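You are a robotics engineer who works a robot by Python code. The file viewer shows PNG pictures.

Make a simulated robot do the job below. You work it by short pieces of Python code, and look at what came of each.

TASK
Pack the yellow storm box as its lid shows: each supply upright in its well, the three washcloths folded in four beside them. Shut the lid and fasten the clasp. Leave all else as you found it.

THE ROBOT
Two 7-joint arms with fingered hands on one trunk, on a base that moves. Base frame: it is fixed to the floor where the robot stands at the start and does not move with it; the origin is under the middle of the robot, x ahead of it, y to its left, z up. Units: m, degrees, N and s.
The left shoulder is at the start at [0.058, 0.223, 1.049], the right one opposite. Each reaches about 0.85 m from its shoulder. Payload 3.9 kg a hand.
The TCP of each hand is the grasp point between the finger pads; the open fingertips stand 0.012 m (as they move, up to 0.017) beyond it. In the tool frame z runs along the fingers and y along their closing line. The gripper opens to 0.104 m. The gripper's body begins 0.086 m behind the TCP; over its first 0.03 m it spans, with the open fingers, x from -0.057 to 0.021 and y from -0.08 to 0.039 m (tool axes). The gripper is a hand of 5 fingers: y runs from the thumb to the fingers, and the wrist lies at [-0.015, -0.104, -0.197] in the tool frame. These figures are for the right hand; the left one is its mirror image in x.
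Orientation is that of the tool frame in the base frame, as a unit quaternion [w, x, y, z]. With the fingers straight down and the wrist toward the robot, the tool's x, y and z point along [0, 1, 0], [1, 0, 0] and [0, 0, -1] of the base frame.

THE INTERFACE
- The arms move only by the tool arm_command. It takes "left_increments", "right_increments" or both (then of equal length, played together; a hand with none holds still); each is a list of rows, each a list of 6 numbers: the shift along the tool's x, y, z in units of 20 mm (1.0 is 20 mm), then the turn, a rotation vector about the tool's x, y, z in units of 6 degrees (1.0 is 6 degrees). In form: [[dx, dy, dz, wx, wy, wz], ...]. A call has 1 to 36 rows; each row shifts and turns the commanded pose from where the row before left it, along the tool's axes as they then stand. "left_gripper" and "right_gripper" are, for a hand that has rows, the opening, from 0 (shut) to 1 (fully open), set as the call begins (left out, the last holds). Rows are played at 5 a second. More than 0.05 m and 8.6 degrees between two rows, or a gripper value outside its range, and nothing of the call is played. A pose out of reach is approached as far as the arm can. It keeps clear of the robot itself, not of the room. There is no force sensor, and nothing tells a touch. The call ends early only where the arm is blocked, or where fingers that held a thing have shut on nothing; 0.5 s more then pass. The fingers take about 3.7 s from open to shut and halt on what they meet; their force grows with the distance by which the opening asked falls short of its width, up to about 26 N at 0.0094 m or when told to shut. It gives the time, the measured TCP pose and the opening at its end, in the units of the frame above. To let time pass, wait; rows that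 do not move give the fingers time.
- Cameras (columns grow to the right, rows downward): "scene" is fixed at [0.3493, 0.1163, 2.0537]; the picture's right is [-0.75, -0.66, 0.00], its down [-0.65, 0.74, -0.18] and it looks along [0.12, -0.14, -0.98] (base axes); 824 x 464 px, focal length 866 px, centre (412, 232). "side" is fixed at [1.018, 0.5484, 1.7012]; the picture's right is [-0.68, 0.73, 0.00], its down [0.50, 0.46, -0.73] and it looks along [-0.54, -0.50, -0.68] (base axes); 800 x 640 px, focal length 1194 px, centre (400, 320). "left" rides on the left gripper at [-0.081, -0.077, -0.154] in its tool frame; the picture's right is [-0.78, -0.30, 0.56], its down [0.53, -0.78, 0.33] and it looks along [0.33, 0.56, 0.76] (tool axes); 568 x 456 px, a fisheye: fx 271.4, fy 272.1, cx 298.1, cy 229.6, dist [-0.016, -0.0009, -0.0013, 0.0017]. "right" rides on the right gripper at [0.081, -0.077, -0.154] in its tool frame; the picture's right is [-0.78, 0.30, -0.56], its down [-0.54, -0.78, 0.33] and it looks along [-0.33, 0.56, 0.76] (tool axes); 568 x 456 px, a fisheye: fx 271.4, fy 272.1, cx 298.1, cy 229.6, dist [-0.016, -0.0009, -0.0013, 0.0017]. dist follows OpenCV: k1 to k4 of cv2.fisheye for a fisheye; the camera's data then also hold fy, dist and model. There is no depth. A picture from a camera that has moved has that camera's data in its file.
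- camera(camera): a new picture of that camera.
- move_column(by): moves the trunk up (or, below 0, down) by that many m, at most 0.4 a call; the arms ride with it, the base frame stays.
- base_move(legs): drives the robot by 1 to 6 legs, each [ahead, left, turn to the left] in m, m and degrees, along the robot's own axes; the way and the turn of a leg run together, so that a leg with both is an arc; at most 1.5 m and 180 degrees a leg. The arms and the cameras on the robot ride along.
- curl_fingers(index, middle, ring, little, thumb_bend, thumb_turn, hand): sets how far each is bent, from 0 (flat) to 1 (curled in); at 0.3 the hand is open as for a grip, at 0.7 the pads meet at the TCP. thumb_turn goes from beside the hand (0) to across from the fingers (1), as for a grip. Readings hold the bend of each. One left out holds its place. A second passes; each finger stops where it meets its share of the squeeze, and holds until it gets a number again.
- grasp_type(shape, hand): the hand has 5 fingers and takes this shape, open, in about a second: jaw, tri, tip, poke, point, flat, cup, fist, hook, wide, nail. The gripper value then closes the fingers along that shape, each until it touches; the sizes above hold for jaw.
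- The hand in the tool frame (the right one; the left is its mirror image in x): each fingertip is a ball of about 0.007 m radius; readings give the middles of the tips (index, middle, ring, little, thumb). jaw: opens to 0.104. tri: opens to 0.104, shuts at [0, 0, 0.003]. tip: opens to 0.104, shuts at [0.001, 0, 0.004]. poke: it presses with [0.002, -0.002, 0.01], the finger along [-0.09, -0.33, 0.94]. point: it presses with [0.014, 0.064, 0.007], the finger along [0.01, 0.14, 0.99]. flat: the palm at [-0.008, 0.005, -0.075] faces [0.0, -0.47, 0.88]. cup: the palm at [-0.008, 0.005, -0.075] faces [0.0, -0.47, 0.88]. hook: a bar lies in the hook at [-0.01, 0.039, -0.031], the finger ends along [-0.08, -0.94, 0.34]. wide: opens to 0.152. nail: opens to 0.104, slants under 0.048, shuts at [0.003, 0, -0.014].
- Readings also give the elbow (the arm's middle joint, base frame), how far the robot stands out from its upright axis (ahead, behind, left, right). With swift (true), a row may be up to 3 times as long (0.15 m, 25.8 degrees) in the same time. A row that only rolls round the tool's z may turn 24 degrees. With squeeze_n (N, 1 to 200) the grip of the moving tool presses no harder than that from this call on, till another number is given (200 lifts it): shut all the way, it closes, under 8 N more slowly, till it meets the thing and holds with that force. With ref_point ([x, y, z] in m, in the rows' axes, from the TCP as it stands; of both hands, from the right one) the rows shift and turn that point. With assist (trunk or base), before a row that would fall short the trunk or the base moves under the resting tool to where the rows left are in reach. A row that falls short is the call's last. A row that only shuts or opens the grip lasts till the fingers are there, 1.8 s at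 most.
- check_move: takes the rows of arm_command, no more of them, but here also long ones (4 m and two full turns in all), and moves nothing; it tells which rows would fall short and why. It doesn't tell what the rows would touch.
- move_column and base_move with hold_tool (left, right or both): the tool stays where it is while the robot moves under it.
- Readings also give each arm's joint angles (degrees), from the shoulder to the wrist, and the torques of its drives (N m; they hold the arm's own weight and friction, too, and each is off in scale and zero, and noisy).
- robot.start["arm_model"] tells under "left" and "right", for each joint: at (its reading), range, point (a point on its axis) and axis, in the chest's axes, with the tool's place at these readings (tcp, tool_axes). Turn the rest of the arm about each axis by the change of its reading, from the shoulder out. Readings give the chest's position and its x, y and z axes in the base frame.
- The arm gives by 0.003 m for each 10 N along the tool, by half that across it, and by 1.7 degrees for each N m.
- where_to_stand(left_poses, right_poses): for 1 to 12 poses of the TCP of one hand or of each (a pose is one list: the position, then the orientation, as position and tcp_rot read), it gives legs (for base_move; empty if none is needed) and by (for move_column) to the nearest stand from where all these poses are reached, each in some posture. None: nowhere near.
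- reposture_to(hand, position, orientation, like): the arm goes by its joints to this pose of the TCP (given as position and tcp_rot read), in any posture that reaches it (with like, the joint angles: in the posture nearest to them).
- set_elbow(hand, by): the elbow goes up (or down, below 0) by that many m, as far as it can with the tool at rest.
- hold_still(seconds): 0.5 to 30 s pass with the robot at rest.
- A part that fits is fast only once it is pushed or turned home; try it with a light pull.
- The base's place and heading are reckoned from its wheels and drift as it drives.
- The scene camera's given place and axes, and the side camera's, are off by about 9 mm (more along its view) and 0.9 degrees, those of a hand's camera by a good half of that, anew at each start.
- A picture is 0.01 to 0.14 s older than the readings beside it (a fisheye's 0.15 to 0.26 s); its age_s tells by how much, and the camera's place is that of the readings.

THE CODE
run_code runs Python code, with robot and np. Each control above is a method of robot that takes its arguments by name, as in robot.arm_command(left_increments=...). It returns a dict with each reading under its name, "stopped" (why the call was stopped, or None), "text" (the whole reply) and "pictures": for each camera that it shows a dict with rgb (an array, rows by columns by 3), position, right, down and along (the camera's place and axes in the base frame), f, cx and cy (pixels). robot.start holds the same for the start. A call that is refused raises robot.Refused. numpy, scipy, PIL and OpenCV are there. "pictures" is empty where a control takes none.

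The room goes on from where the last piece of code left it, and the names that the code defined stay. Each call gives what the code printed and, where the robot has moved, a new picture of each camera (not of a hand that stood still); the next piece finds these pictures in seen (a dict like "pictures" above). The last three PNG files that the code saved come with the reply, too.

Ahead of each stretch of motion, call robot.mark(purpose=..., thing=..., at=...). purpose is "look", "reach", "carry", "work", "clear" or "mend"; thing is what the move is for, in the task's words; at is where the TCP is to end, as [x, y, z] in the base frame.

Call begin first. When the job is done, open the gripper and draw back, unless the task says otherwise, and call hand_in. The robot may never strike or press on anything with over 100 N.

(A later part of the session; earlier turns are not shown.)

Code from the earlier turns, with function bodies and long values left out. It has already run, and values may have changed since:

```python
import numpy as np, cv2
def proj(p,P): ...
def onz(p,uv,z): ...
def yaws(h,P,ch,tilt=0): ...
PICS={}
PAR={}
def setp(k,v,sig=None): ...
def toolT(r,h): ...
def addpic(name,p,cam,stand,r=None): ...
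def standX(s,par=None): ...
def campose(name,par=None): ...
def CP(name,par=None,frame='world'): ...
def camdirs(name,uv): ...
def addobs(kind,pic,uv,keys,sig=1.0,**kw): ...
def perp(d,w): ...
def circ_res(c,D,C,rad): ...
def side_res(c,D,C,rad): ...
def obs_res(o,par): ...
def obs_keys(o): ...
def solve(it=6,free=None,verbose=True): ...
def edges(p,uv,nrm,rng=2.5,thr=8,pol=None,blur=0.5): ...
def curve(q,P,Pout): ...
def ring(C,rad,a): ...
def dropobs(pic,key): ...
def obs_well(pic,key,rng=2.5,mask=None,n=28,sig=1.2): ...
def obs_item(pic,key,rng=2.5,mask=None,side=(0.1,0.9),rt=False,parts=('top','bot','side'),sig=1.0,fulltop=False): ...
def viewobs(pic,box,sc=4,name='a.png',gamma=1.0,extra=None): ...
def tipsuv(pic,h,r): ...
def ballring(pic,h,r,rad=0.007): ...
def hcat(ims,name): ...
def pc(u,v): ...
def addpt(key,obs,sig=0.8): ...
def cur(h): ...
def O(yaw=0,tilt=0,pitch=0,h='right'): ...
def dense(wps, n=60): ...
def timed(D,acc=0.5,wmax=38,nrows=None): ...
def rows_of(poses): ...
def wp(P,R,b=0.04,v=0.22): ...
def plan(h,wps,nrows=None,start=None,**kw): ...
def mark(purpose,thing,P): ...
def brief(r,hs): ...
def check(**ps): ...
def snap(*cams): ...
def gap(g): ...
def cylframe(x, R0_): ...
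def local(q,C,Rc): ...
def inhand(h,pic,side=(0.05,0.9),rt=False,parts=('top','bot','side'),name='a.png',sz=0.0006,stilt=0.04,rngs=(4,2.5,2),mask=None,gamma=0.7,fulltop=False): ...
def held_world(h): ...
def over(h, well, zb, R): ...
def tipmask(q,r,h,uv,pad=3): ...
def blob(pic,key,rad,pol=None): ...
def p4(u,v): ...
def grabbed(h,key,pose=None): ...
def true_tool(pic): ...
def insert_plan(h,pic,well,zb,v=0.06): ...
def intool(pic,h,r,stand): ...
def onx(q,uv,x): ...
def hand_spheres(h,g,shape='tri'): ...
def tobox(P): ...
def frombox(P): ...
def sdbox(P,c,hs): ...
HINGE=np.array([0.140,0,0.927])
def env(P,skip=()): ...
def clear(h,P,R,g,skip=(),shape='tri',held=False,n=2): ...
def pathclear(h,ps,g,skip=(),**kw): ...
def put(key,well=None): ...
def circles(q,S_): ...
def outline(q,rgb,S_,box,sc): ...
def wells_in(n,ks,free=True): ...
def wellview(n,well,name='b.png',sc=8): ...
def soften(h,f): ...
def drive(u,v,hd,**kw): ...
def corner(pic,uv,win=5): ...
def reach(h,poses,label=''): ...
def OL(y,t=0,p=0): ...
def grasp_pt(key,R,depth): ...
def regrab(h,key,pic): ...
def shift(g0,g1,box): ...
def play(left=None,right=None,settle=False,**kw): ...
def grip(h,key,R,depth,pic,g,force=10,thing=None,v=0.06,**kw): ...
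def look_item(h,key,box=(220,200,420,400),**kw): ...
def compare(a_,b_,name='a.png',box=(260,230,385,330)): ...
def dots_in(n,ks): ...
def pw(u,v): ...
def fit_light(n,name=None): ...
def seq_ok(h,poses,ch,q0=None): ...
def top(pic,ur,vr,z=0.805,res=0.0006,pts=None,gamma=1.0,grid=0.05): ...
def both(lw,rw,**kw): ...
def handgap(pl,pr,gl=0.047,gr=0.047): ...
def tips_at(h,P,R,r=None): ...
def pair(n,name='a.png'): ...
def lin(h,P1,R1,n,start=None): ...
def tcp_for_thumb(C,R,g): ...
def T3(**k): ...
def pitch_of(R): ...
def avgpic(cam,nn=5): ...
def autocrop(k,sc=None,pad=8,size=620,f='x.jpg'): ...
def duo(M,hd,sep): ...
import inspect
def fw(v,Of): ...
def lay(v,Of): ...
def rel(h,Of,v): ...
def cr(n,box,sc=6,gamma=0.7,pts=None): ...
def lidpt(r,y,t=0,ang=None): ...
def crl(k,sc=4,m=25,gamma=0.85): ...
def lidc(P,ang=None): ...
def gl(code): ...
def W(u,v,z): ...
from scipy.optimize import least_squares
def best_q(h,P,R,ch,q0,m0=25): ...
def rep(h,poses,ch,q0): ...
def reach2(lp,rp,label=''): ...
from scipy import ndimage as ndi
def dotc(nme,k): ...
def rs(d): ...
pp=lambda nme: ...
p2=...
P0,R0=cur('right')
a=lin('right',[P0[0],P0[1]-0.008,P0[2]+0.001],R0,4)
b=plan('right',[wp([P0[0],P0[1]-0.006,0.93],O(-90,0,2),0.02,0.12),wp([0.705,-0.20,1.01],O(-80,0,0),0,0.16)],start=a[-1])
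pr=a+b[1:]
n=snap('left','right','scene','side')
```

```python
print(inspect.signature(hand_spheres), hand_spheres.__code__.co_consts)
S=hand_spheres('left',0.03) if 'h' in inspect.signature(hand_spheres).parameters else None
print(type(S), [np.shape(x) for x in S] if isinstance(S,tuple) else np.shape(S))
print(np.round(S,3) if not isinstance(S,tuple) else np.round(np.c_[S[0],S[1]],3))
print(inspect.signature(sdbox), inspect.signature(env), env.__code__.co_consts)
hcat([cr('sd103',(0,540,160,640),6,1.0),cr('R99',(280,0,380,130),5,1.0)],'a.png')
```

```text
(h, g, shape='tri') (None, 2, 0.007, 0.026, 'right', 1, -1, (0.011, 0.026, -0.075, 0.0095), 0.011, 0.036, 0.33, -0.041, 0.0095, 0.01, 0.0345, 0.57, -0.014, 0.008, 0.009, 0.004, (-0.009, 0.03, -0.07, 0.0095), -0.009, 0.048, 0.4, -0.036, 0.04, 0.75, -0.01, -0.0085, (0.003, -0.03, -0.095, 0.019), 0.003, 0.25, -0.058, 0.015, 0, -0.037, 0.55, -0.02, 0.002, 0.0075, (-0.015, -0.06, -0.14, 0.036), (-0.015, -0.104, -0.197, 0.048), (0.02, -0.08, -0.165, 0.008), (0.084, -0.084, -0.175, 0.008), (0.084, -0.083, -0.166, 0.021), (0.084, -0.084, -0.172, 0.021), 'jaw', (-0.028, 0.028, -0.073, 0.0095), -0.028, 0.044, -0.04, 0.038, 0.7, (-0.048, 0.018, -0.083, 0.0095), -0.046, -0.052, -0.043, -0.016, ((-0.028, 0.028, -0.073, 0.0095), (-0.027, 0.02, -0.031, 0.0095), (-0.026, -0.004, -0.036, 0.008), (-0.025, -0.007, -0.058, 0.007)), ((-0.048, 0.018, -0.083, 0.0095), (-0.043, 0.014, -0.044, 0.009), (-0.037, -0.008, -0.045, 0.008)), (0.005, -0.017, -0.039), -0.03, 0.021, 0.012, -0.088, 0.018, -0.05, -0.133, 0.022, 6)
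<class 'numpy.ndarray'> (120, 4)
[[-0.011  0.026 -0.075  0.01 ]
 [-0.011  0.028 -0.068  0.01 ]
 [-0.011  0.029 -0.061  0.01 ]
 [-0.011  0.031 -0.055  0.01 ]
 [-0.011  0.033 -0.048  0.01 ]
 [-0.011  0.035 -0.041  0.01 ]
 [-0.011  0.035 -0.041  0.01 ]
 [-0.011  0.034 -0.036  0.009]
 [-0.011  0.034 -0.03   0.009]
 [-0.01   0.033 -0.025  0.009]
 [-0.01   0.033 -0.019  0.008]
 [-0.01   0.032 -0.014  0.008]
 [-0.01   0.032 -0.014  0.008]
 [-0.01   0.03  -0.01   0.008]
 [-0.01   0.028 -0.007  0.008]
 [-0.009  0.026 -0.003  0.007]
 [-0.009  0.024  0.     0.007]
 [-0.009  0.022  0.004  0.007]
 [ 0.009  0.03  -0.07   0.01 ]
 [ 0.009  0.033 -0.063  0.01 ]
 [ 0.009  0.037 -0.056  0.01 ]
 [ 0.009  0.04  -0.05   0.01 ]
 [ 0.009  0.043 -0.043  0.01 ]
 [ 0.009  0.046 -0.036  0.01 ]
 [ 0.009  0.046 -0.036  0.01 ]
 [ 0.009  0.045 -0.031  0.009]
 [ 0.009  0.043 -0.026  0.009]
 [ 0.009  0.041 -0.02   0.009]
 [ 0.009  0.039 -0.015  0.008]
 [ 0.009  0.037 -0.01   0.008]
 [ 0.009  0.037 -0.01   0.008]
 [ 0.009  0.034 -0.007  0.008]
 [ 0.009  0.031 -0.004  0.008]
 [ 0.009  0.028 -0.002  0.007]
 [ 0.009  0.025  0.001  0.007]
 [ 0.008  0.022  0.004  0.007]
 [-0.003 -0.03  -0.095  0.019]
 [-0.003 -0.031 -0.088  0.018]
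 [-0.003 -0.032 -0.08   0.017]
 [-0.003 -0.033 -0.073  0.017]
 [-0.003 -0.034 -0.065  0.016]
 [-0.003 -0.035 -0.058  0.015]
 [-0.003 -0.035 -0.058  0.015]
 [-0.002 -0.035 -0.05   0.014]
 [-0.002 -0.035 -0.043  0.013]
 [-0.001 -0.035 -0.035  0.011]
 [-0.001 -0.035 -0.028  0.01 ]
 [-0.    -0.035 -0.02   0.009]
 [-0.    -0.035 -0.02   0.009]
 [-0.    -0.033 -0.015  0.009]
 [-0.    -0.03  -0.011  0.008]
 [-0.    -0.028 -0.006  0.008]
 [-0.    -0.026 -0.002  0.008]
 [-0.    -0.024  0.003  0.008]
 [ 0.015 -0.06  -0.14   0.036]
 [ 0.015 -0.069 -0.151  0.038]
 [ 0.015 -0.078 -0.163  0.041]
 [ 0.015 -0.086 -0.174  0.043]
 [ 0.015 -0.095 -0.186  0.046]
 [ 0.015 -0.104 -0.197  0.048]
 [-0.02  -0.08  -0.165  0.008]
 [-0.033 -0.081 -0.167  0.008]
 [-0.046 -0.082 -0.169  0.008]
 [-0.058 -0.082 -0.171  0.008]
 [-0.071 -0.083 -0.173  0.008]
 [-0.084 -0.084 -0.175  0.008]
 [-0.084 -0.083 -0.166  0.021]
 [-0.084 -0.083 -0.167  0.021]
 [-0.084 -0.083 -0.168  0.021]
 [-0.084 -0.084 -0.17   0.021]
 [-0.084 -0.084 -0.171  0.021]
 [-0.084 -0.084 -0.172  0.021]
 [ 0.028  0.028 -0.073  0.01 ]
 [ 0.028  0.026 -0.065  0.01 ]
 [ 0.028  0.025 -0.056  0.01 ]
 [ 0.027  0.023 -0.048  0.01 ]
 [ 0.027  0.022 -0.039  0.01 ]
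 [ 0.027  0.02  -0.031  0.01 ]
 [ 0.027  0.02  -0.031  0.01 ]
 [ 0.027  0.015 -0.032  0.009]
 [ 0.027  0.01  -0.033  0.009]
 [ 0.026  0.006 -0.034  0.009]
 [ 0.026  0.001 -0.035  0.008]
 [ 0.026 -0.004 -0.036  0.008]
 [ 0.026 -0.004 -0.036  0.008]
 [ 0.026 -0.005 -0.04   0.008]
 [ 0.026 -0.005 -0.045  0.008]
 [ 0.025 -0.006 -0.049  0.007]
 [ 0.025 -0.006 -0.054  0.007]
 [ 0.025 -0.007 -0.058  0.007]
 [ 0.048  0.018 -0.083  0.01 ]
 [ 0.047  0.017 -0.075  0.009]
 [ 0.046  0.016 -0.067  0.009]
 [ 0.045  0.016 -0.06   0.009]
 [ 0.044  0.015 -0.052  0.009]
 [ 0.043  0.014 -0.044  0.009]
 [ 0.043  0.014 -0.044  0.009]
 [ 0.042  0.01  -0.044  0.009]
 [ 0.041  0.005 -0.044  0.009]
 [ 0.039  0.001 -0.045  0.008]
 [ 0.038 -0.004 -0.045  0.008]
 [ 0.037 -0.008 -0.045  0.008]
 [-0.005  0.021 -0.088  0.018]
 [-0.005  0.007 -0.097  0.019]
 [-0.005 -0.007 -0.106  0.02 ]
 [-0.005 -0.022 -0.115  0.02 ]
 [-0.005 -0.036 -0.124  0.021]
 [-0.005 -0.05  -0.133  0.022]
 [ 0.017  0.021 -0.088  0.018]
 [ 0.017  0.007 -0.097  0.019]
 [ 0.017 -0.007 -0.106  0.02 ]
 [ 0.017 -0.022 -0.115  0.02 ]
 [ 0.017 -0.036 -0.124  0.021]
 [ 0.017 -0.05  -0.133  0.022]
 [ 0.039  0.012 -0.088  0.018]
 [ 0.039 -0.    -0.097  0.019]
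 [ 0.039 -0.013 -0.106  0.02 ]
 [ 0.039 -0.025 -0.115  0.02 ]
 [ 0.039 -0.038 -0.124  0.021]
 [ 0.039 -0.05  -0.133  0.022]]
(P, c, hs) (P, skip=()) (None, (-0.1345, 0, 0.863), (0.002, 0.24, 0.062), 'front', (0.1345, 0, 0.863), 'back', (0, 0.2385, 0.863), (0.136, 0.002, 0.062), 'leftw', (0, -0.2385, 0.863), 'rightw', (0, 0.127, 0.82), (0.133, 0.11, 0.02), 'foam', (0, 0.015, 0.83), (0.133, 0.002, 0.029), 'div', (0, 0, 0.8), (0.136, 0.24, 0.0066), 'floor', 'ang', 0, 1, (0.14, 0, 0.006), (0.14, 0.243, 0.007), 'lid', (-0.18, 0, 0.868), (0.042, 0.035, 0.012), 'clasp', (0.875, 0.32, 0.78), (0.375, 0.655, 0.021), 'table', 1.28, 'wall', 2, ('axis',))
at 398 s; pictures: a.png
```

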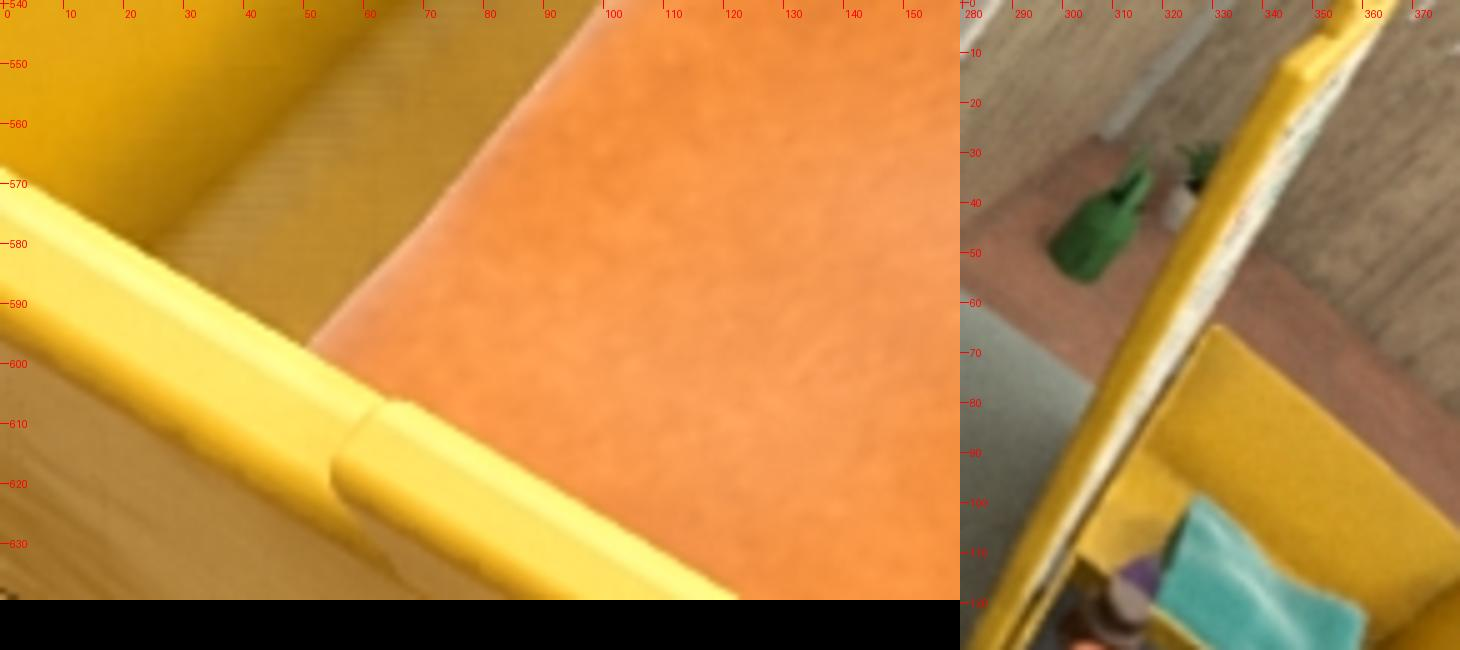

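```python
def lidsd(Pw,ang):
    a=np.radians(ang); d=np.array([-np.cos(a),0,np.sin(a)]); n_=np.array([np.sin(a),0,np.cos(a)])
    q=np.array([tobox(x) for x in Pw])-np.array(HINGE); L=np.c_[q@d,q[:,1],q@n_]
    def sb(c,hs):
        e=np.abs(L-c)-hs; return np.linalg.norm(np.maximum(e,0),axis=1)+np.minimum(e.max(1),0)
    return np.minimum.reduce([sb([0.139,0,0.008],[0.139,0.243,0.007]),sb([0.2875,0.114,0.0075],[0.0095,0.038,0.0055]),sb([0.2875,-0.10,0.0075],[0.0095,0.045,0.0055])]),L
def handw(h,P,R,g,shape='tri'):
    S=hand_spheres(h,g,shape); return P+S[:,:3]@R.T,S[:,3]
def lidclear(h,P,R,g,ang):
    C,rad=handw(h,P,R,g); d,L=lidsd(C,ang); d=(d-rad)*1000
    return np.round([d[:36].min(),d[36:54].min(),d[54:].min()],1)
def lidpose(th,g=0.028,rout=None,tm=0.0075,y=0.114):
    pit=np.interp(th,[0,50,102],[55,42,30]); yaw=np.interp(th,[0,60,102],[-20,-3,0])+1.17
    R=OL(yaw,0,pit); m=np.radians(pit-(90-th)); d=g+0.014
    if rout is None: rout=np.interp(th,[0,7,20,50,85,102],[0.290,0.290,0.286,0.281,0.284,0.286])
    rm=rout-d/2*abs(np.sin(m))
    M=lidpt(rm,y,tm,th)
    return M-R@np.array([0,-0.001,0.0035]),R
for th in (102,90,75,60,45,30,15,7,3,0):
    P,R=lidpose(th); print(th,np.round(P,3),lidclear('left',P,R,0.028,th),clear('left',P,R,0.028,skip=('lid',)))
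G0,RG=lidpose(101.8); up_=lidpt(1,0)-lidpt(0,0); PRE=G0+0.048*up_
lw=[wp([0.66,0.29,1.20],OL(0,0,20),0.06,0.25),wp([0.84,0.12,1.255],OL(1,0,28),0.04,0.22),wp(PRE,RG,0,0.15)]
rw=[wp([0.675,-0.30,1.03],O(-40,0,4),0.04,0.22),wp([0.62,-0.365,1.03],O(8,0,10),0,0.2)]
pl,pr=both(lw,rw); print(len(pl)); handgap(pl,pr)
print(np.min([lidclear('left',P,R,0.046,101.8) for P,R in pl],0)); pathclear('right',pr,0.038)
print([lidclear('right',*pr[-1],0.038,th).min() for th in (90,60,45,30,15,0)])
t=check(left=pl,right=pr)
```

```text
102 [0.922 0.087 1.195] [1.3 2.7 4.5] [(252.9, 'back'), (280.3, 'leftw')]
90 [0.866 0.085 1.204] [5.1 4.8 4.9] [(256.3, 'back'), (276.6, 'light')]
75 [0.794 0.084 1.199] [6.9 6.7 7.1] [(260.6, 'back'), (268.6, 'light')]
60 [0.725 0.083 1.175] [7.3 7.7 9.6] [(254.1, 'front'), (255.4, 'leftw')]
45 [0.664 0.082 1.134] [ 6.9  8.5 11. ] [(193.9, 'front'), (218.7, 'leftw')]
30 [0.619 0.081 1.076] [5.8 8.2 8.4] [(126.4, 'front'), (168.3, 'repel')]
15 [0.59  0.08  1.009] [4.6 6.5 7.1] [(57.3, 'front'), (112.5, 'repel')]
7 [0.581 0.08  0.971] [3.9 4.8 7.4] [(21.7, 'front'), (86.8, 'repel')]
3 [0.579 0.08  0.952] [3.5 3.7 7.2] [(7.8, 'front'), (75.6, 'repel')]
0 [0.579 0.08  0.937] [3.2 2.9 7.3] [(6.2, 'front'), (68.9, 'repel')]
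15
hand gap mm [371. 367. 358. 348. 340. 332. 320. 300. 289. 289. 299. 323. 355. 384. 396.]
[34.2 10.6 47.4]
clear mm (row): [(80.7, 'rightw', 3), (103.8, 'front', 8), (117.3, 'lid', 1), (154.4, 'back', 1), (214.7, 'table', 11), (220.3, 'floor', 12)]
[np.float64(217.6), np.float64(124.3), np.float64(77.6), np.float64(64.7), np.float64(74.0), np.float64(109.9)]
check: every row is in reach
left fingertips at the last pose, as now bent (base frame): [[0.925, 0.265, 1.253], [0.922, 0.283, 1.254], [0.859, 0.285, 1.286], [0.852, 0.294, 1.29], [0.872, 0.262, 1.224]]
right fingertips at the last pose, as now bent (base frame): [[0.707, -0.22, 1.031], [0.714, -0.237, 1.031], [0.68, -0.266, 1.083], [0.681, -0.277, 1.09], [0.663, -0.246, 1.023]]
at 398 s; pictures: scene, side
```

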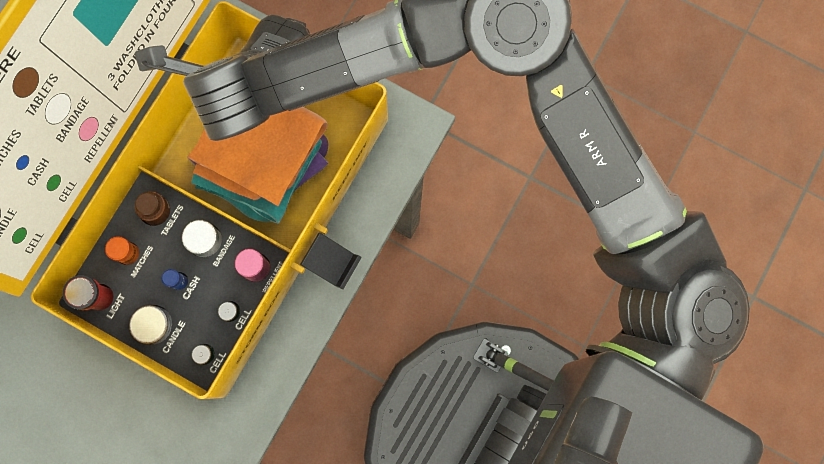

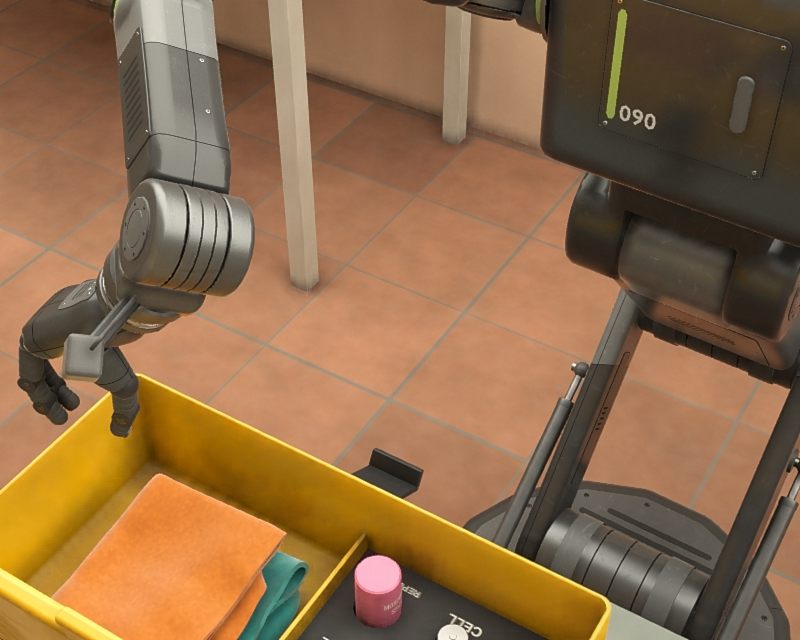

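```python
mark('reach','lid',G0)
r=play(left=pl,right=pr,right_gripper=gap(0.03),settle=True)
n=snap('left','right','scene','side'); pair(n[:2],'a.png')
def lidpts(ang): return [lidpt(r_,y_,t_,ang) for r_,y_,t_ in [(0.297,0.076,0.002),(0.297,0.152,0.002),(0.297,0.076,0.013),(0.297,0.152,0.013),(0.278,0.076,0.001),(0.278,0.152,0.001),(0.278,0.243,0.001),(0.278,0.243,0.015),(0.297,-0.056,0.002),(0.297,-0.056,0.013)]]
pj=lambda nme,Ps:[np.ravel(proj(CP(nme),P)) for P in Ps]
cr(n[0],(200,180,440,380),5,1.0,pts=pj(n[0],lidpts(101.8))).save('b.png')
```

```text
t 402.2 stopped None chest z 1.190
 left [0.9309 0.086  1.2419] y [0.868 0.014 0.497] z [ 0.497  0.012 -0.868] gap 0.0454 J [103.8, -7.4, -66.5, 24.4, 36.0, -53.9, 39.7] elbow [0.49 0.24 1.26]
 right [ 0.6209 -0.3657  1.0295] y [0.975 0.136 0.176] z [ 0.174  0.027 -0.984] gap 0.0274 J [126.8, 88.6, -122.4, 107.7, -98.9, 46.0, -165.7] elbow [ 0.2  -0.48  1.19]
pics ['L104', 'R104', 'sc104', 'sd104']
at 402 s; pictures: scene, right, left, side, a.png, b.png
```

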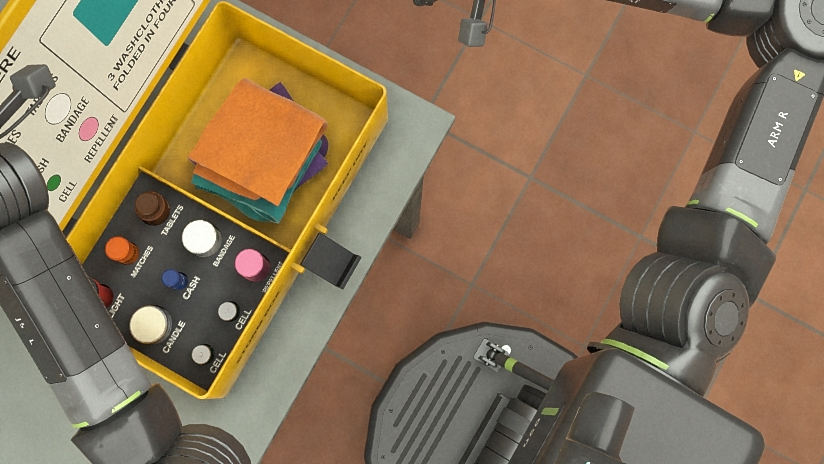

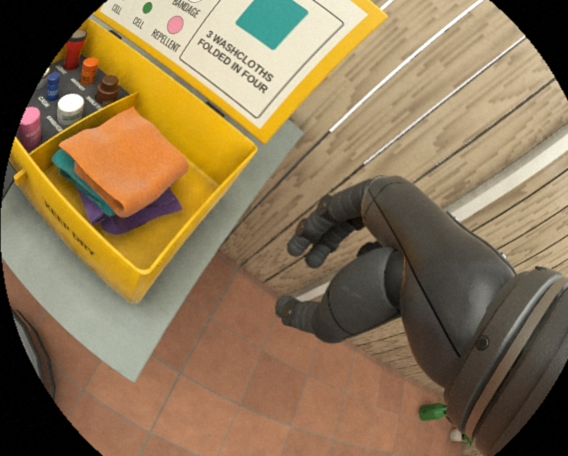

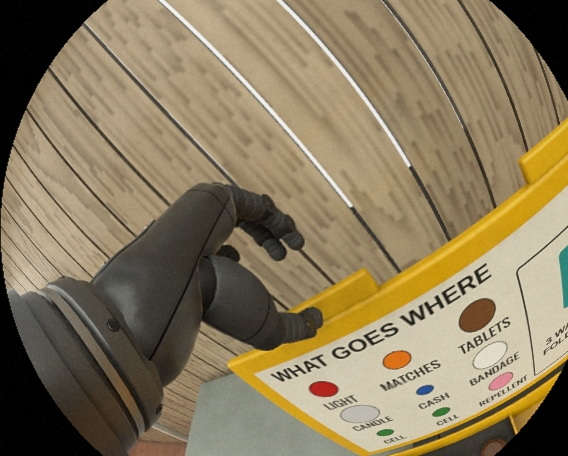

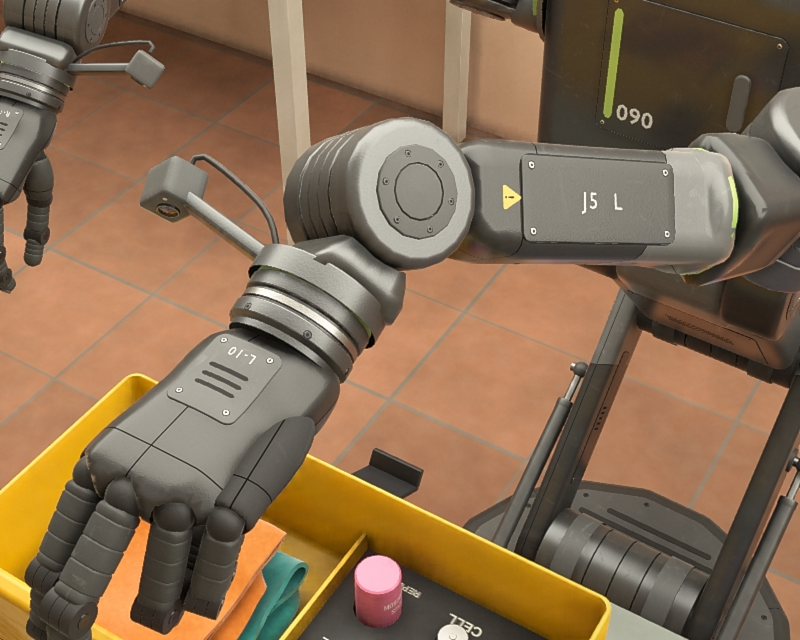

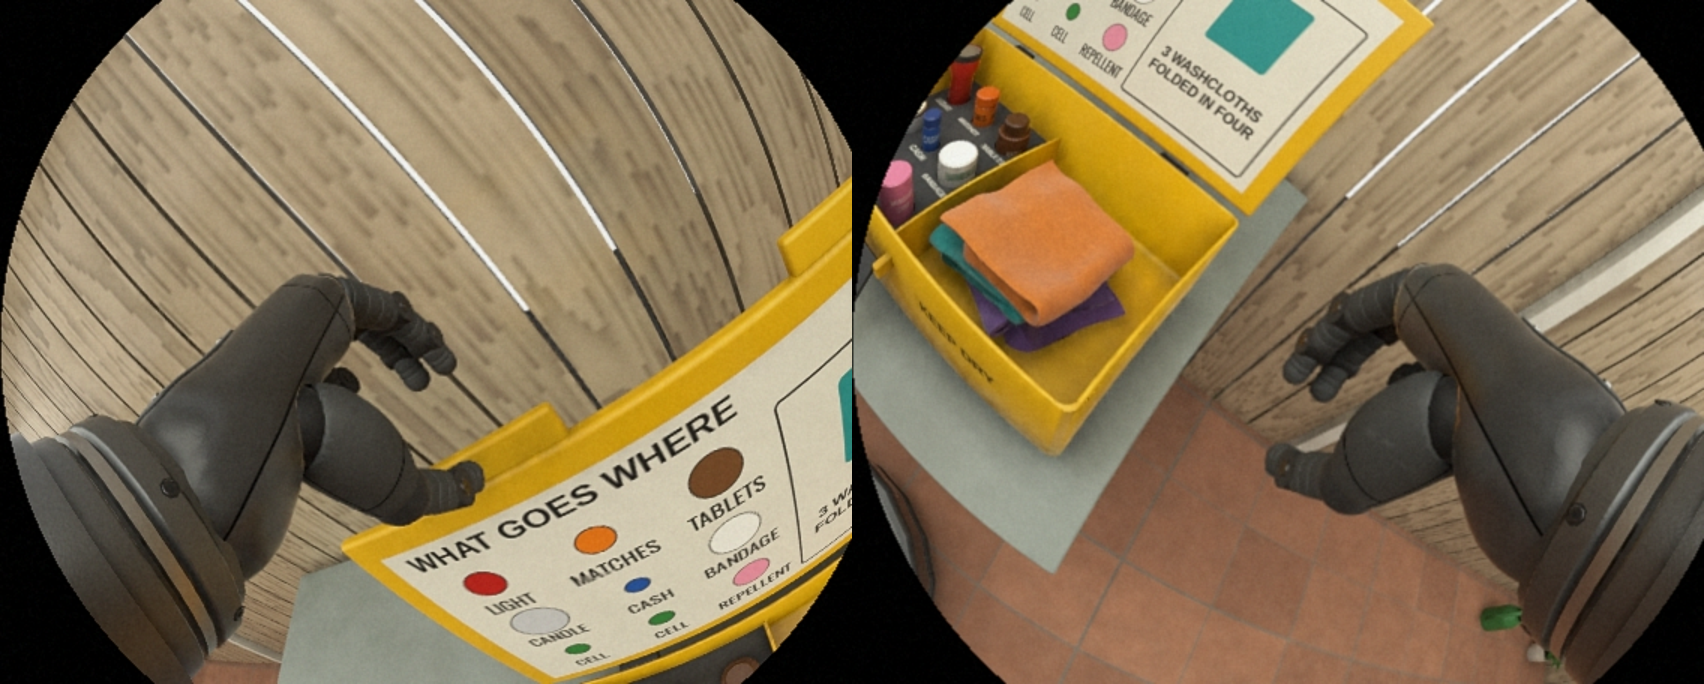

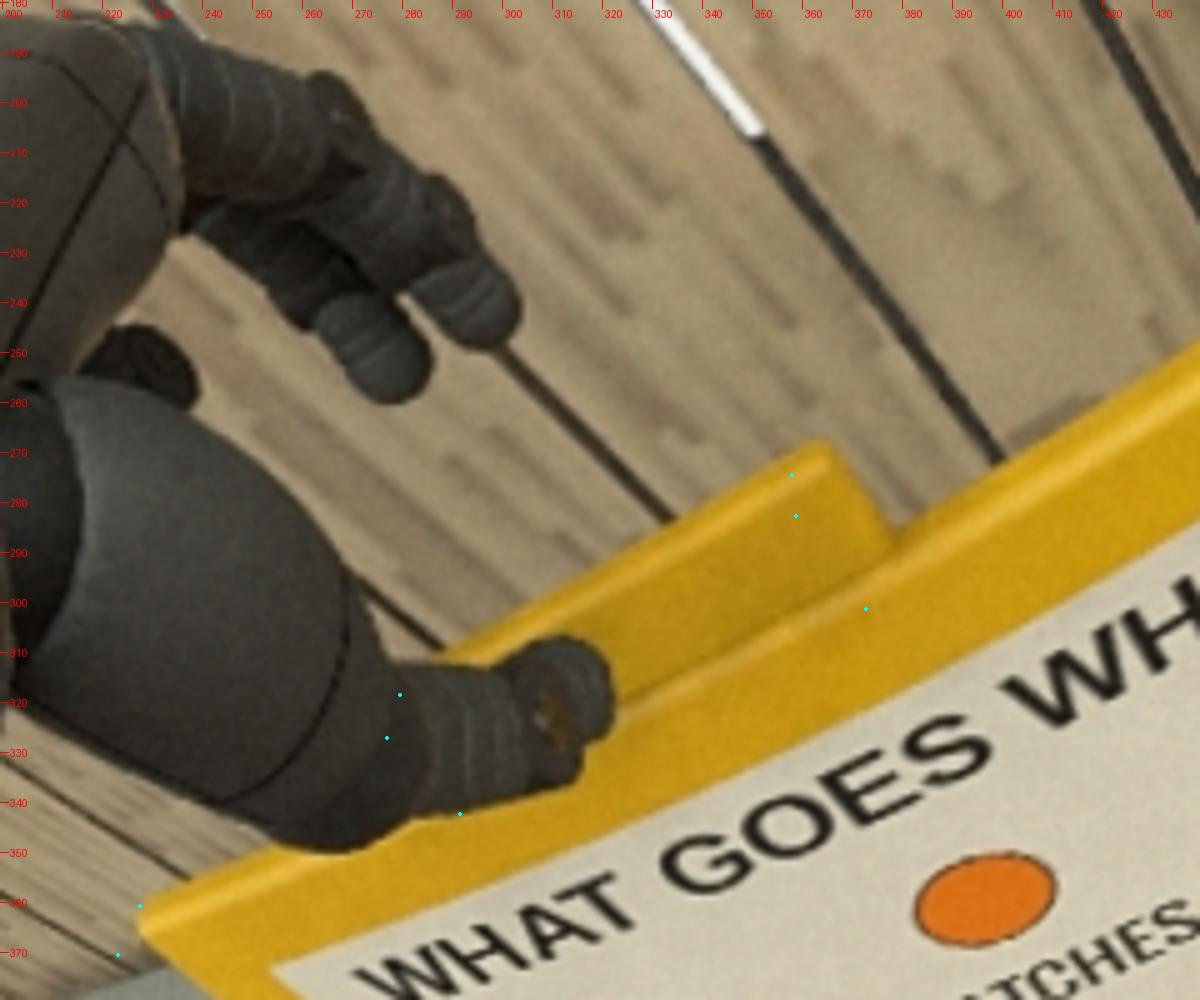

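```python
def dotc(nme,k,w=22,thr=0.33,uv=None):
    im=PICS[nme]['p']['rgb'].astype(float); uv=np.ravel(proj(CP(nme),PAR[k])) if uv is None else np.array(uv,float)
    x0,y0=max(0,int(uv[0])-w),max(0,int(uv[1])-w)
    sub=im[y0:y0+2*w+1,x0:x0+2*w+1]
    sat=(sub.max(2)-sub.min(2))/np.maximum(sub.max(2),1)
    lab,nn=ndi.label(ndi.binary_opening(sat>thr)); best=None
    for i in range(1,nn+1):
        yy,xx=np.nonzero(lab==i)
        if len(xx)<25: continue
        c=np.array([xx.mean()+x0,yy.mean()+y0]); dd=np.linalg.norm(c-uv)
        if best is None or dd<best[0]: best=(dd,c,len(xx))
    return best[1]
OL_=[('L104',k,dotc('L104',k,w=28)) for k in ['red','orange','dblue','dgM','dgL','dpink']]+[('L104','papTL',np.array([253.6,373.0]))]+[('L103',k,dotc('L103',k)) for k in ['red','dblue','dgM','dgL','dpink']]
OR_=[('R104',k,dotc('R104',k)) for k in ['dgM','dpink']]+[('R101',k,dotc('R101',k,w=35)) for k in ['dgM','dpink']]
for a_,k,uv in OL_+OR_: print(a_,k,np.round(uv,1),np.round(np.ravel(proj(CP(a_),PAR[k]))-uv,1))
d0=PAR['stand_5'].copy()
def rs(d,OBS):
    PAR['stand_5'][:]=d
    return np.r_[np.concatenate([np.ravel(proj(CP(a),PAR[k]))-uv for a,k,uv in OBS]),(d-d0)/[.01,.01,.01]*0.5]
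for nm_,OBS in [('L',OL_),('R',OR_),('all',OL_+OR_)]:
    s=least_squares(rs,d0,args=(OBS,),x_scale=0.001); e=rs(s.x,OBS); print(nm_,s.x,np.round(e,1),cur('left')[0],cur('right')[0])
PAR['stand_5'][:]=d0
print({k:lidc(PAR[k]) for k in ['red','orange','dblue','dgM','dgL','dpink','papTL','lidTL','papBL']})
```

```text
L104 red [323.1 388.6] [-1.5  4.3]
L104 orange [396.6 359.5] [-1.5  4.6]
L104 dblue [424.5 389.5] [-1.5  3.3]
L104 dgM [440.9 411.5] [-1.5  2.8]
L104 dgL [384.7 432.3] [-1.3  2.5]
L104 dpink [500.7 380.7] [-1.2  3.2]
L104 papTL [253.6 373. ] [-2.4  5.7]
L103 red [354.6  10.1] [-0.8  1.3]
L103 dblue [415.5  20.7] [-0.9  1.2]
L103 dgM [434.   53.4] [-0.8  1.5]
L103 dgL [402.5  74.3] [-0.9  1.6]
L103 dpink [463.   35.7] [-0.7  1.1]
R104 dgM [147.    7.5] [-2.5 -0.9]
R104 dpink [174.9  24.5] [-2.9 -1.1]
R101 dgM [ 36.1 296.9] [-1.8  4.5]
R101 dpink [ 91.9 204.9] [-2.3  3.5]
L [-0.0039 -0.002  -0.0034] [ 0.9  0.1  0.8  0.3  0.3 -0.3 -0.  -0.2  0.2 -0.7  0.1  0.4  0.2  1.1 -0.4  0.3 -0.8  0.3 -0.8  0.4 -0.9  0.2 -0.6  0.2 -0.3  0.1  0.5] [0.9275 0.0892 1.2419] [ 0.6223 -0.3658  1.0295]
R [ 0.0015  0.0005 -0.0149] [-1.2 -0.3 -1.4 -0.2 -0.2 -0.4 -0.1 -0.6 -0.   0.2 -0. ] [0.9304 0.0896 1.2419] [ 0.62   -0.3619  1.0295]
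all [-0.0041 -0.0024  0.0014] [ 1.2  0.4  1.3  1.   0.8  0.3  0.3  0.3  0.4 -0.4  0.7  1.2  0.5  1.3 -0.1  0.2 -0.4  0.3 -0.4  0.4 -0.7  0.2 -0.1  0.3 -0.7 -0.5 -1.4 -0.4 -2.4
 -1.1 -1.1 -0.2 -0.3  0.   0.8] [0.9282 0.0897 1.2419] [ 0.6253 -0.3667  1.0295]
{'red': array([ 0.2048,  0.1738, -0.0001]), 'orange': array([0.2048, 0.0944, 0.0001]), 'dblue': array([0.1385, 0.0924, 0.0005]), 'dgM': array([0.0723, 0.0945, 0.0003]), 'dgL': array([0.0722, 0.1708, 0.0002]), 'dpink': array([0.0724, 0.0151, 0.    ]), 'papTL': array([ 0.2576,  0.2205, -0.0013]), 'lidTL': array([0.2782, 0.2404, 0.0058]), 'papBL': array([ 0.0191,  0.2208, -0.0003])}
at 402 s; pictures: none, as the robot has not moved
```

```python
s=least_squares(rs,d0,args=(OL_,),x_scale=0.001); PAR['stand_5'][:]=s.x; print(PAR['stand_5'],cur('left')[0])
def onlid(nme,uv,t=0.0,ang=101.8):
    p_=CP(nme); A=onz(p_,uv,0.0); C=np.array(p_['position']); 
    a_,b_=lidc(C,ang),lidc(A,ang); f_=(t-a_[2])/(b_[2]-a_[2]); return np.round(a_+f_*(b_-a_),4)
for k,uv,t_ in [('tab base R',(379,291),0.003),('tab top R front',(365,274),0.003),('tab top R back',(363,267),0.011),('lid corner',(227.5,365),0.0),('lid edge front',(400,284),0.0),('lid edge back',(400,272),0.013)]:
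    print(k,onlid('L104',uv,t_))
cr('L104',(200,230,440,380),5,1.0,pts=pj('L104',lidpts(101.8))).save('a.png')
print(T3(L104=(363,271),R1=(538.7,194),R51=(511,207.5),R66=(528,81)), lidc(T3(L104=(363,271),R1=(538.7,194),R51=(511,207.5),R66=(528,81))[0]))
```

```text
[-0.0039 -0.002  -0.0034] [0.9275 0.0892 1.2419]
tab base R [0.2794 0.0722 0.003 ]
tab top R front [0.2977 0.073  0.003 ]
tab top R back [0.299  0.0731 0.011 ]
lid corner [0.279  0.2385 0.    ]
lid edge front [0.2775 0.0561 0.    ]
lid edge back [0.278  0.0532 0.013 ]
(array([0.9265, 0.0461, 1.2182]), array([0.0005, 0.0016, 0.0005, 0.0013])) [0.2986 0.0734 0.0056]
at 402 s; pictures: a.png
```

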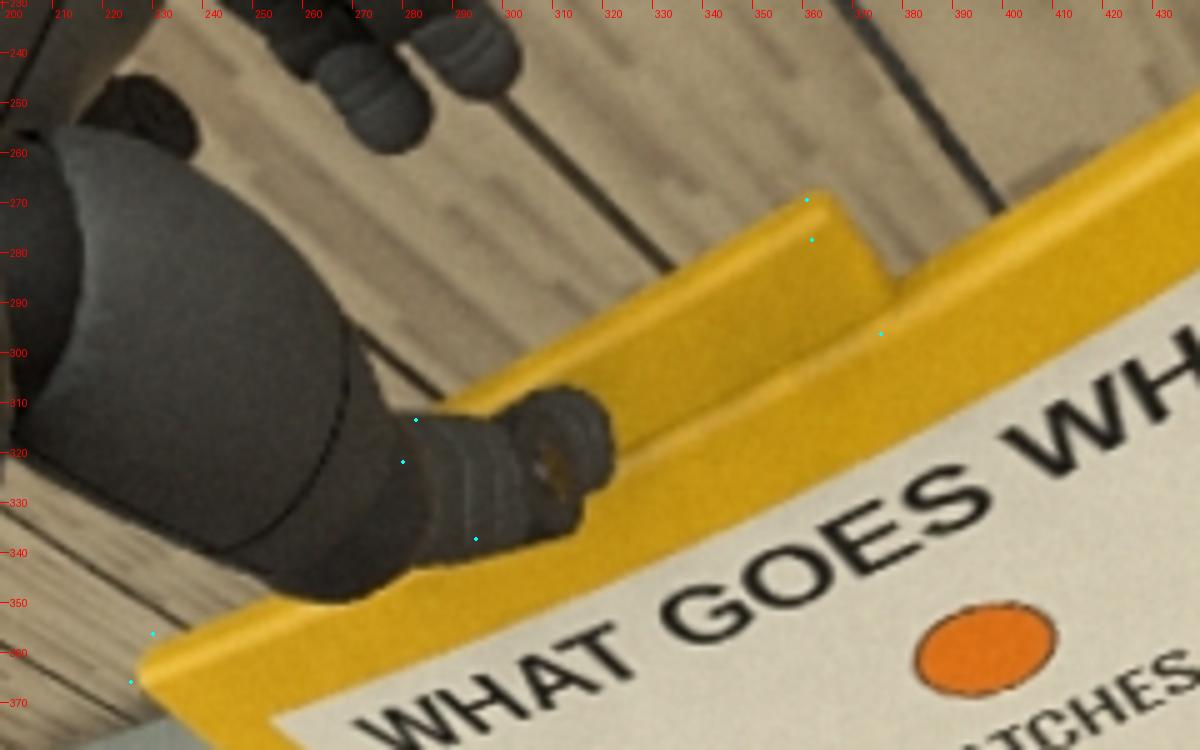

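```python
G0,RG=lidpose(101.8)
dn=plan('left',[wp(G0+0.025*up_,RG,0.01,0.10),wp(G0,RG,0,0.08)])
def arc(th0,th1,n_,ease=(True,True)):
    f_=np.linspace(0,1,n_+1)
    s_=0.5*f_+0.5*(0.5-0.5*np.cos(np.pi*f_))
    return [lidpose(th0+(th1-th0)*x) for x in s_]
sw=arc(101.8,62,11)
print([lidclear('left',P,R,0.04,101.8) for P,R in dn]); t=check(left=dn+sw[1:])
assert 'fall short' not in t
mark('reach','lid',G0)
r=play(left=dn,left_gripper=gap(0.040))
mark('work','lid',sw[-1][0])
r=play(left=[dn[-1]]+sw,left_gripper=gap(0.028),settle=True)
n=snap('left','right','scene','side'); pair(n[:2],'a.png')
cr(n[0],(200,180,440,380),5,1.0,pts=pj(n[0],lidpts(62))).save('b.png')
```

```text
[array([35. , 12. , 48.2]), array([27.4, 10.3, 39.8]), array([15.1,  7.4, 24.7]), array([ 8.3,  7.2, 12.2]), array([5.3, 7.2, 4.5])]
check: every row is in reach
left fingertips at the last pose, as now bent (base frame): [[0.735, 0.218, 1.194], [0.732, 0.236, 1.195], [0.665, 0.241, 1.216], [0.657, 0.251, 1.22], [0.687, 0.219, 1.157]]
t 403.5 stopped None chest z 1.192
 left [0.9202 0.0862 1.195 ] y [0.864 0.017 0.502] z [ 0.502  0.008 -0.865] gap 0.0406 J [99.9, -0.1, -77.6, 39.9, 37.5, -55.0, 51.8] elbow [0.5  0.28 1.24]
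t 407.8 stopped None chest z 1.192
 left [0.7336 0.0816 1.1783] y [ 0.771 -0.022  0.636] z [ 0.636 -0.015 -0.772] gap 0.0294 J [95.5, 21.9, -80.9, 105.7, 20.8, -85.6, 79.5] elbow [0.48 0.4  1.21]
pics ['L105', 'R105', 'sc105', 'sd105']
at 408 s; pictures: scene, left, side, a.png, b.png
```

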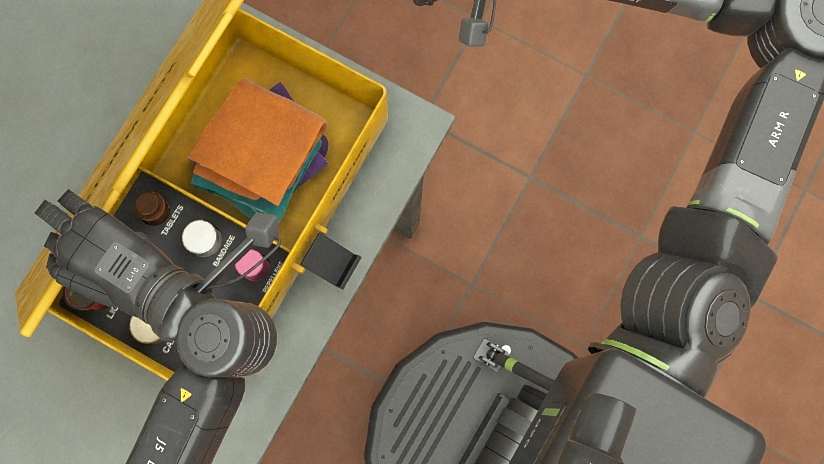

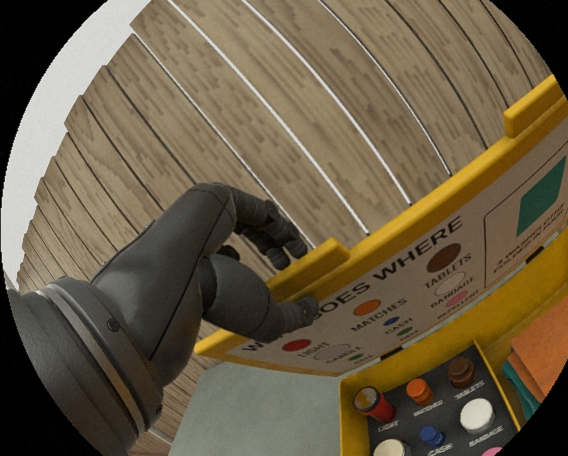

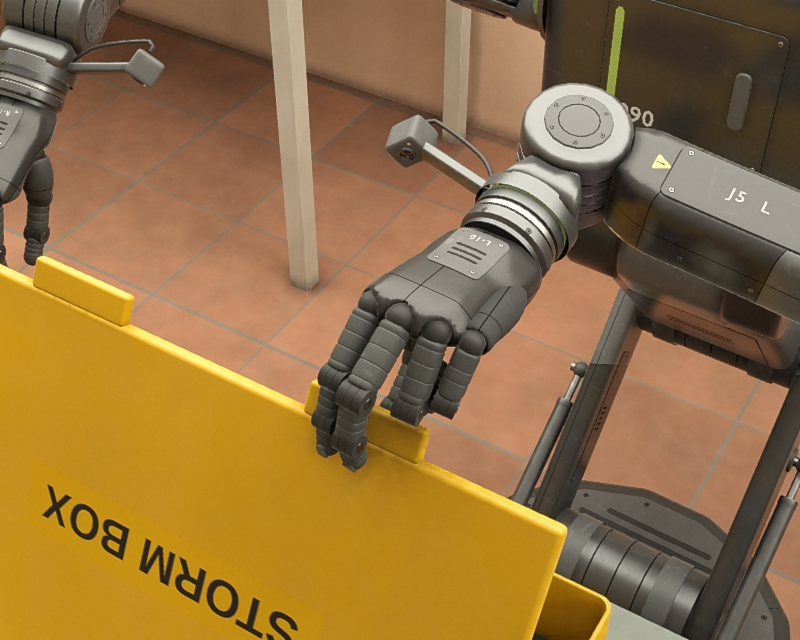

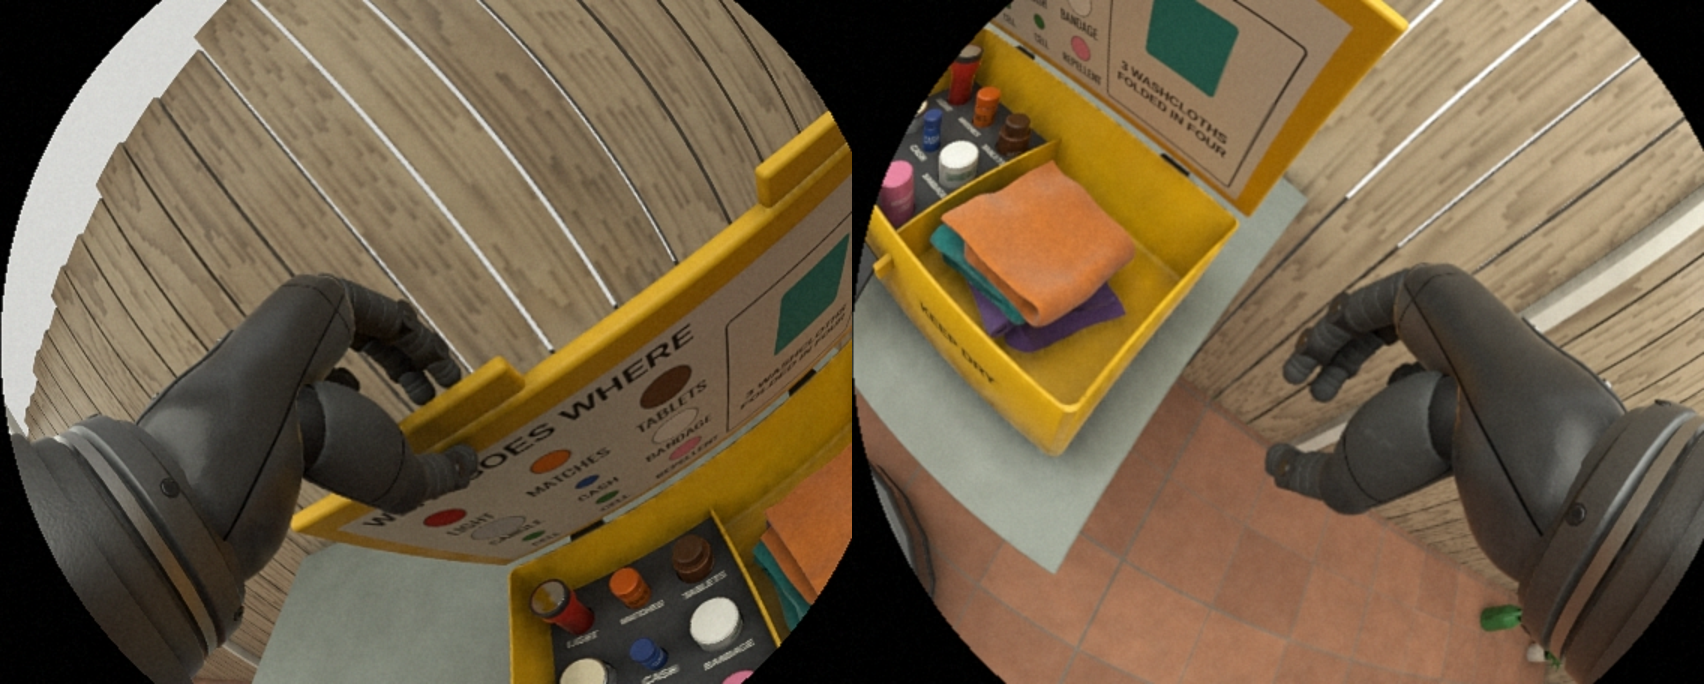

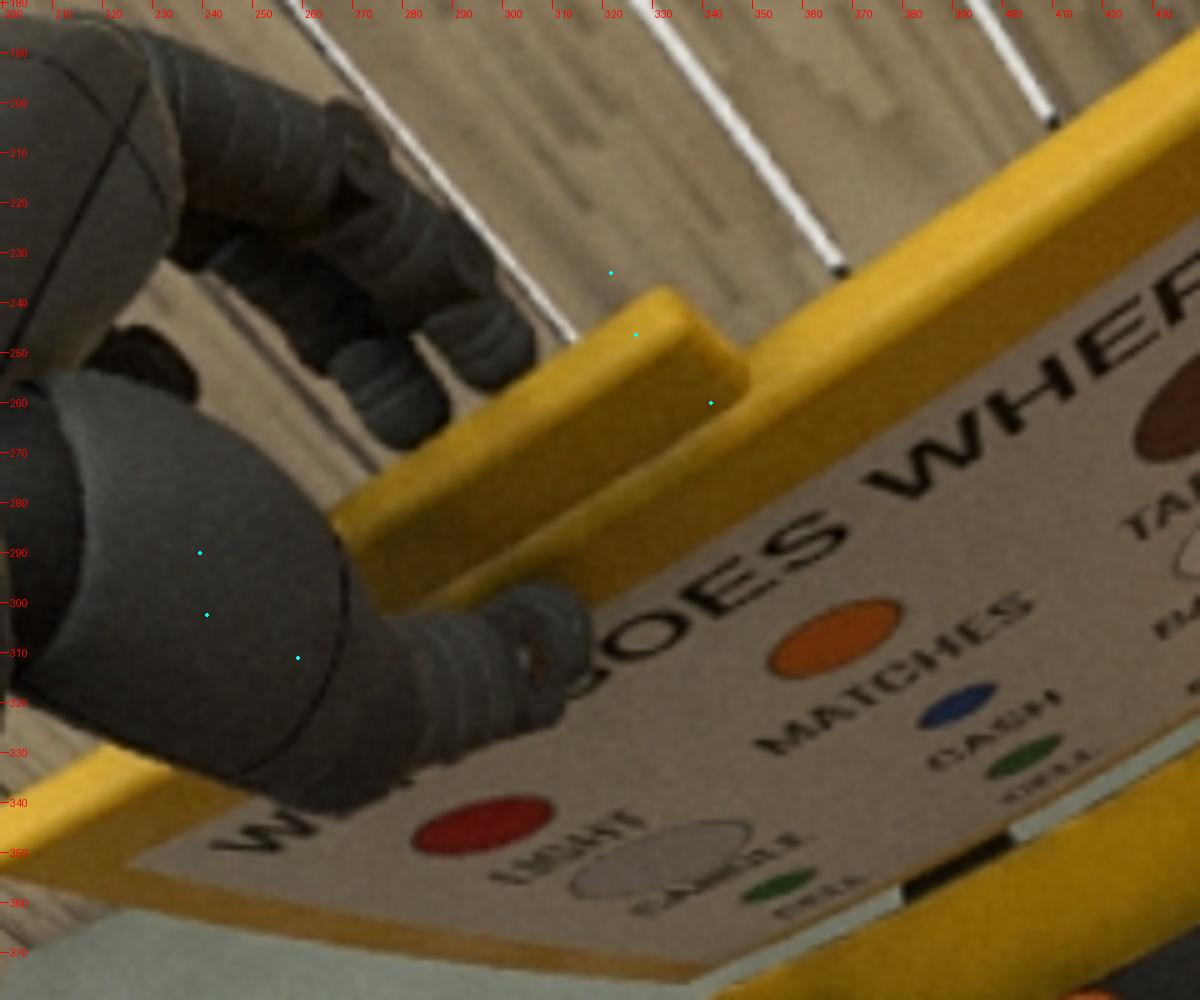

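```python
DOT={k:tobox(PAR[k]) for k in ['red','orange','dblue','dgM','dgL','dpink','papTL','papBL']}
DOT['tab']=tobox(lidpt(0.298,0.073,0.0065))
def lidmove(Pb,hx,hz,th):
    a=np.radians(101.8-th); x,z=Pb[0]-hx,Pb[2]-hz
    return frombox(np.array([hx+x*np.cos(a)-z*np.sin(a),Pb[1],hz+x*np.sin(a)+z*np.cos(a)]))
OBL=[('L105','red',(296,344.5)),('L105','orange',(366.5,307.3)),('L105','dblue',(391,321)),('L105','dgM',(404.3,331)),('L105','dgL',(355.5,357)),('L105','papTL',(225,352.7)),('L105','papBL',(337,372.5)),('L105','tab',(334,239.5))]
def rl(x): return np.concatenate([np.ravel(proj(CP(a),lidmove(DOT[k],*x[:3])+np.array([0,x[3],0])))-uv for a,k,uv in OBL])
s=least_squares(rl,[0.14,0.927,60,0],x_scale=[.001,.001,.2,.001]); print(s.x,np.round(s.fun,1))
for k in DOT: print(k,np.round(tobox(lidmove(DOT[k],s.x[0],s.x[1],0)),4))
for k in ['rimBL','rimBR','rimFL','rimFR']: print(k,np.round(tobox(PAR[k]),4))
hcat([cr('L105',(320,330,480,456),5,0.8,pts=pj('L105',[PAR['rimBL'],PAR['foamBL'],np.r_[PAR['w_matches'][:2],0.8066+0.0753]])),cr('R105',(200,90,310,180),7,0.9,pts=pj('R105',[PAR['rimBR'],lidpt(0,-0.24,0,60),lidpt(0,-0.24,0.013,60)]))],'a.png')
```

```text
[ 0.1371  0.9233 61.2199 -0.0026] [ 0.2 -0.2  0.2 -0.6  0.2 -0.9  0.6 -0.3 -0.  -0.5 -1.4 -0.1  5.5 -0.3 -1.8  1.6]
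red [-0.0719  0.1738  0.9253]
orange [-0.0718  0.0944  0.9255]
dblue [-0.0056  0.0924  0.9259]
dgM [0.0606 0.0945 0.9257]
dgL [0.0607 0.1708 0.9256]
dpink [0.0605 0.0151 0.9254]
papTL [-0.1247  0.2205  0.9241]
papBL [0.1138 0.2208 0.9251]
tab [-0.1651  0.073   0.9319]
rimBL [0.1298 0.2378 0.9259]
rimBR [ 0.1282 -0.2357  0.9251]
rimFL [-0.1316  0.2379  0.9264]
rimFR [-0.133  -0.2336  0.9251]
at 408 s; pictures: a.png
```

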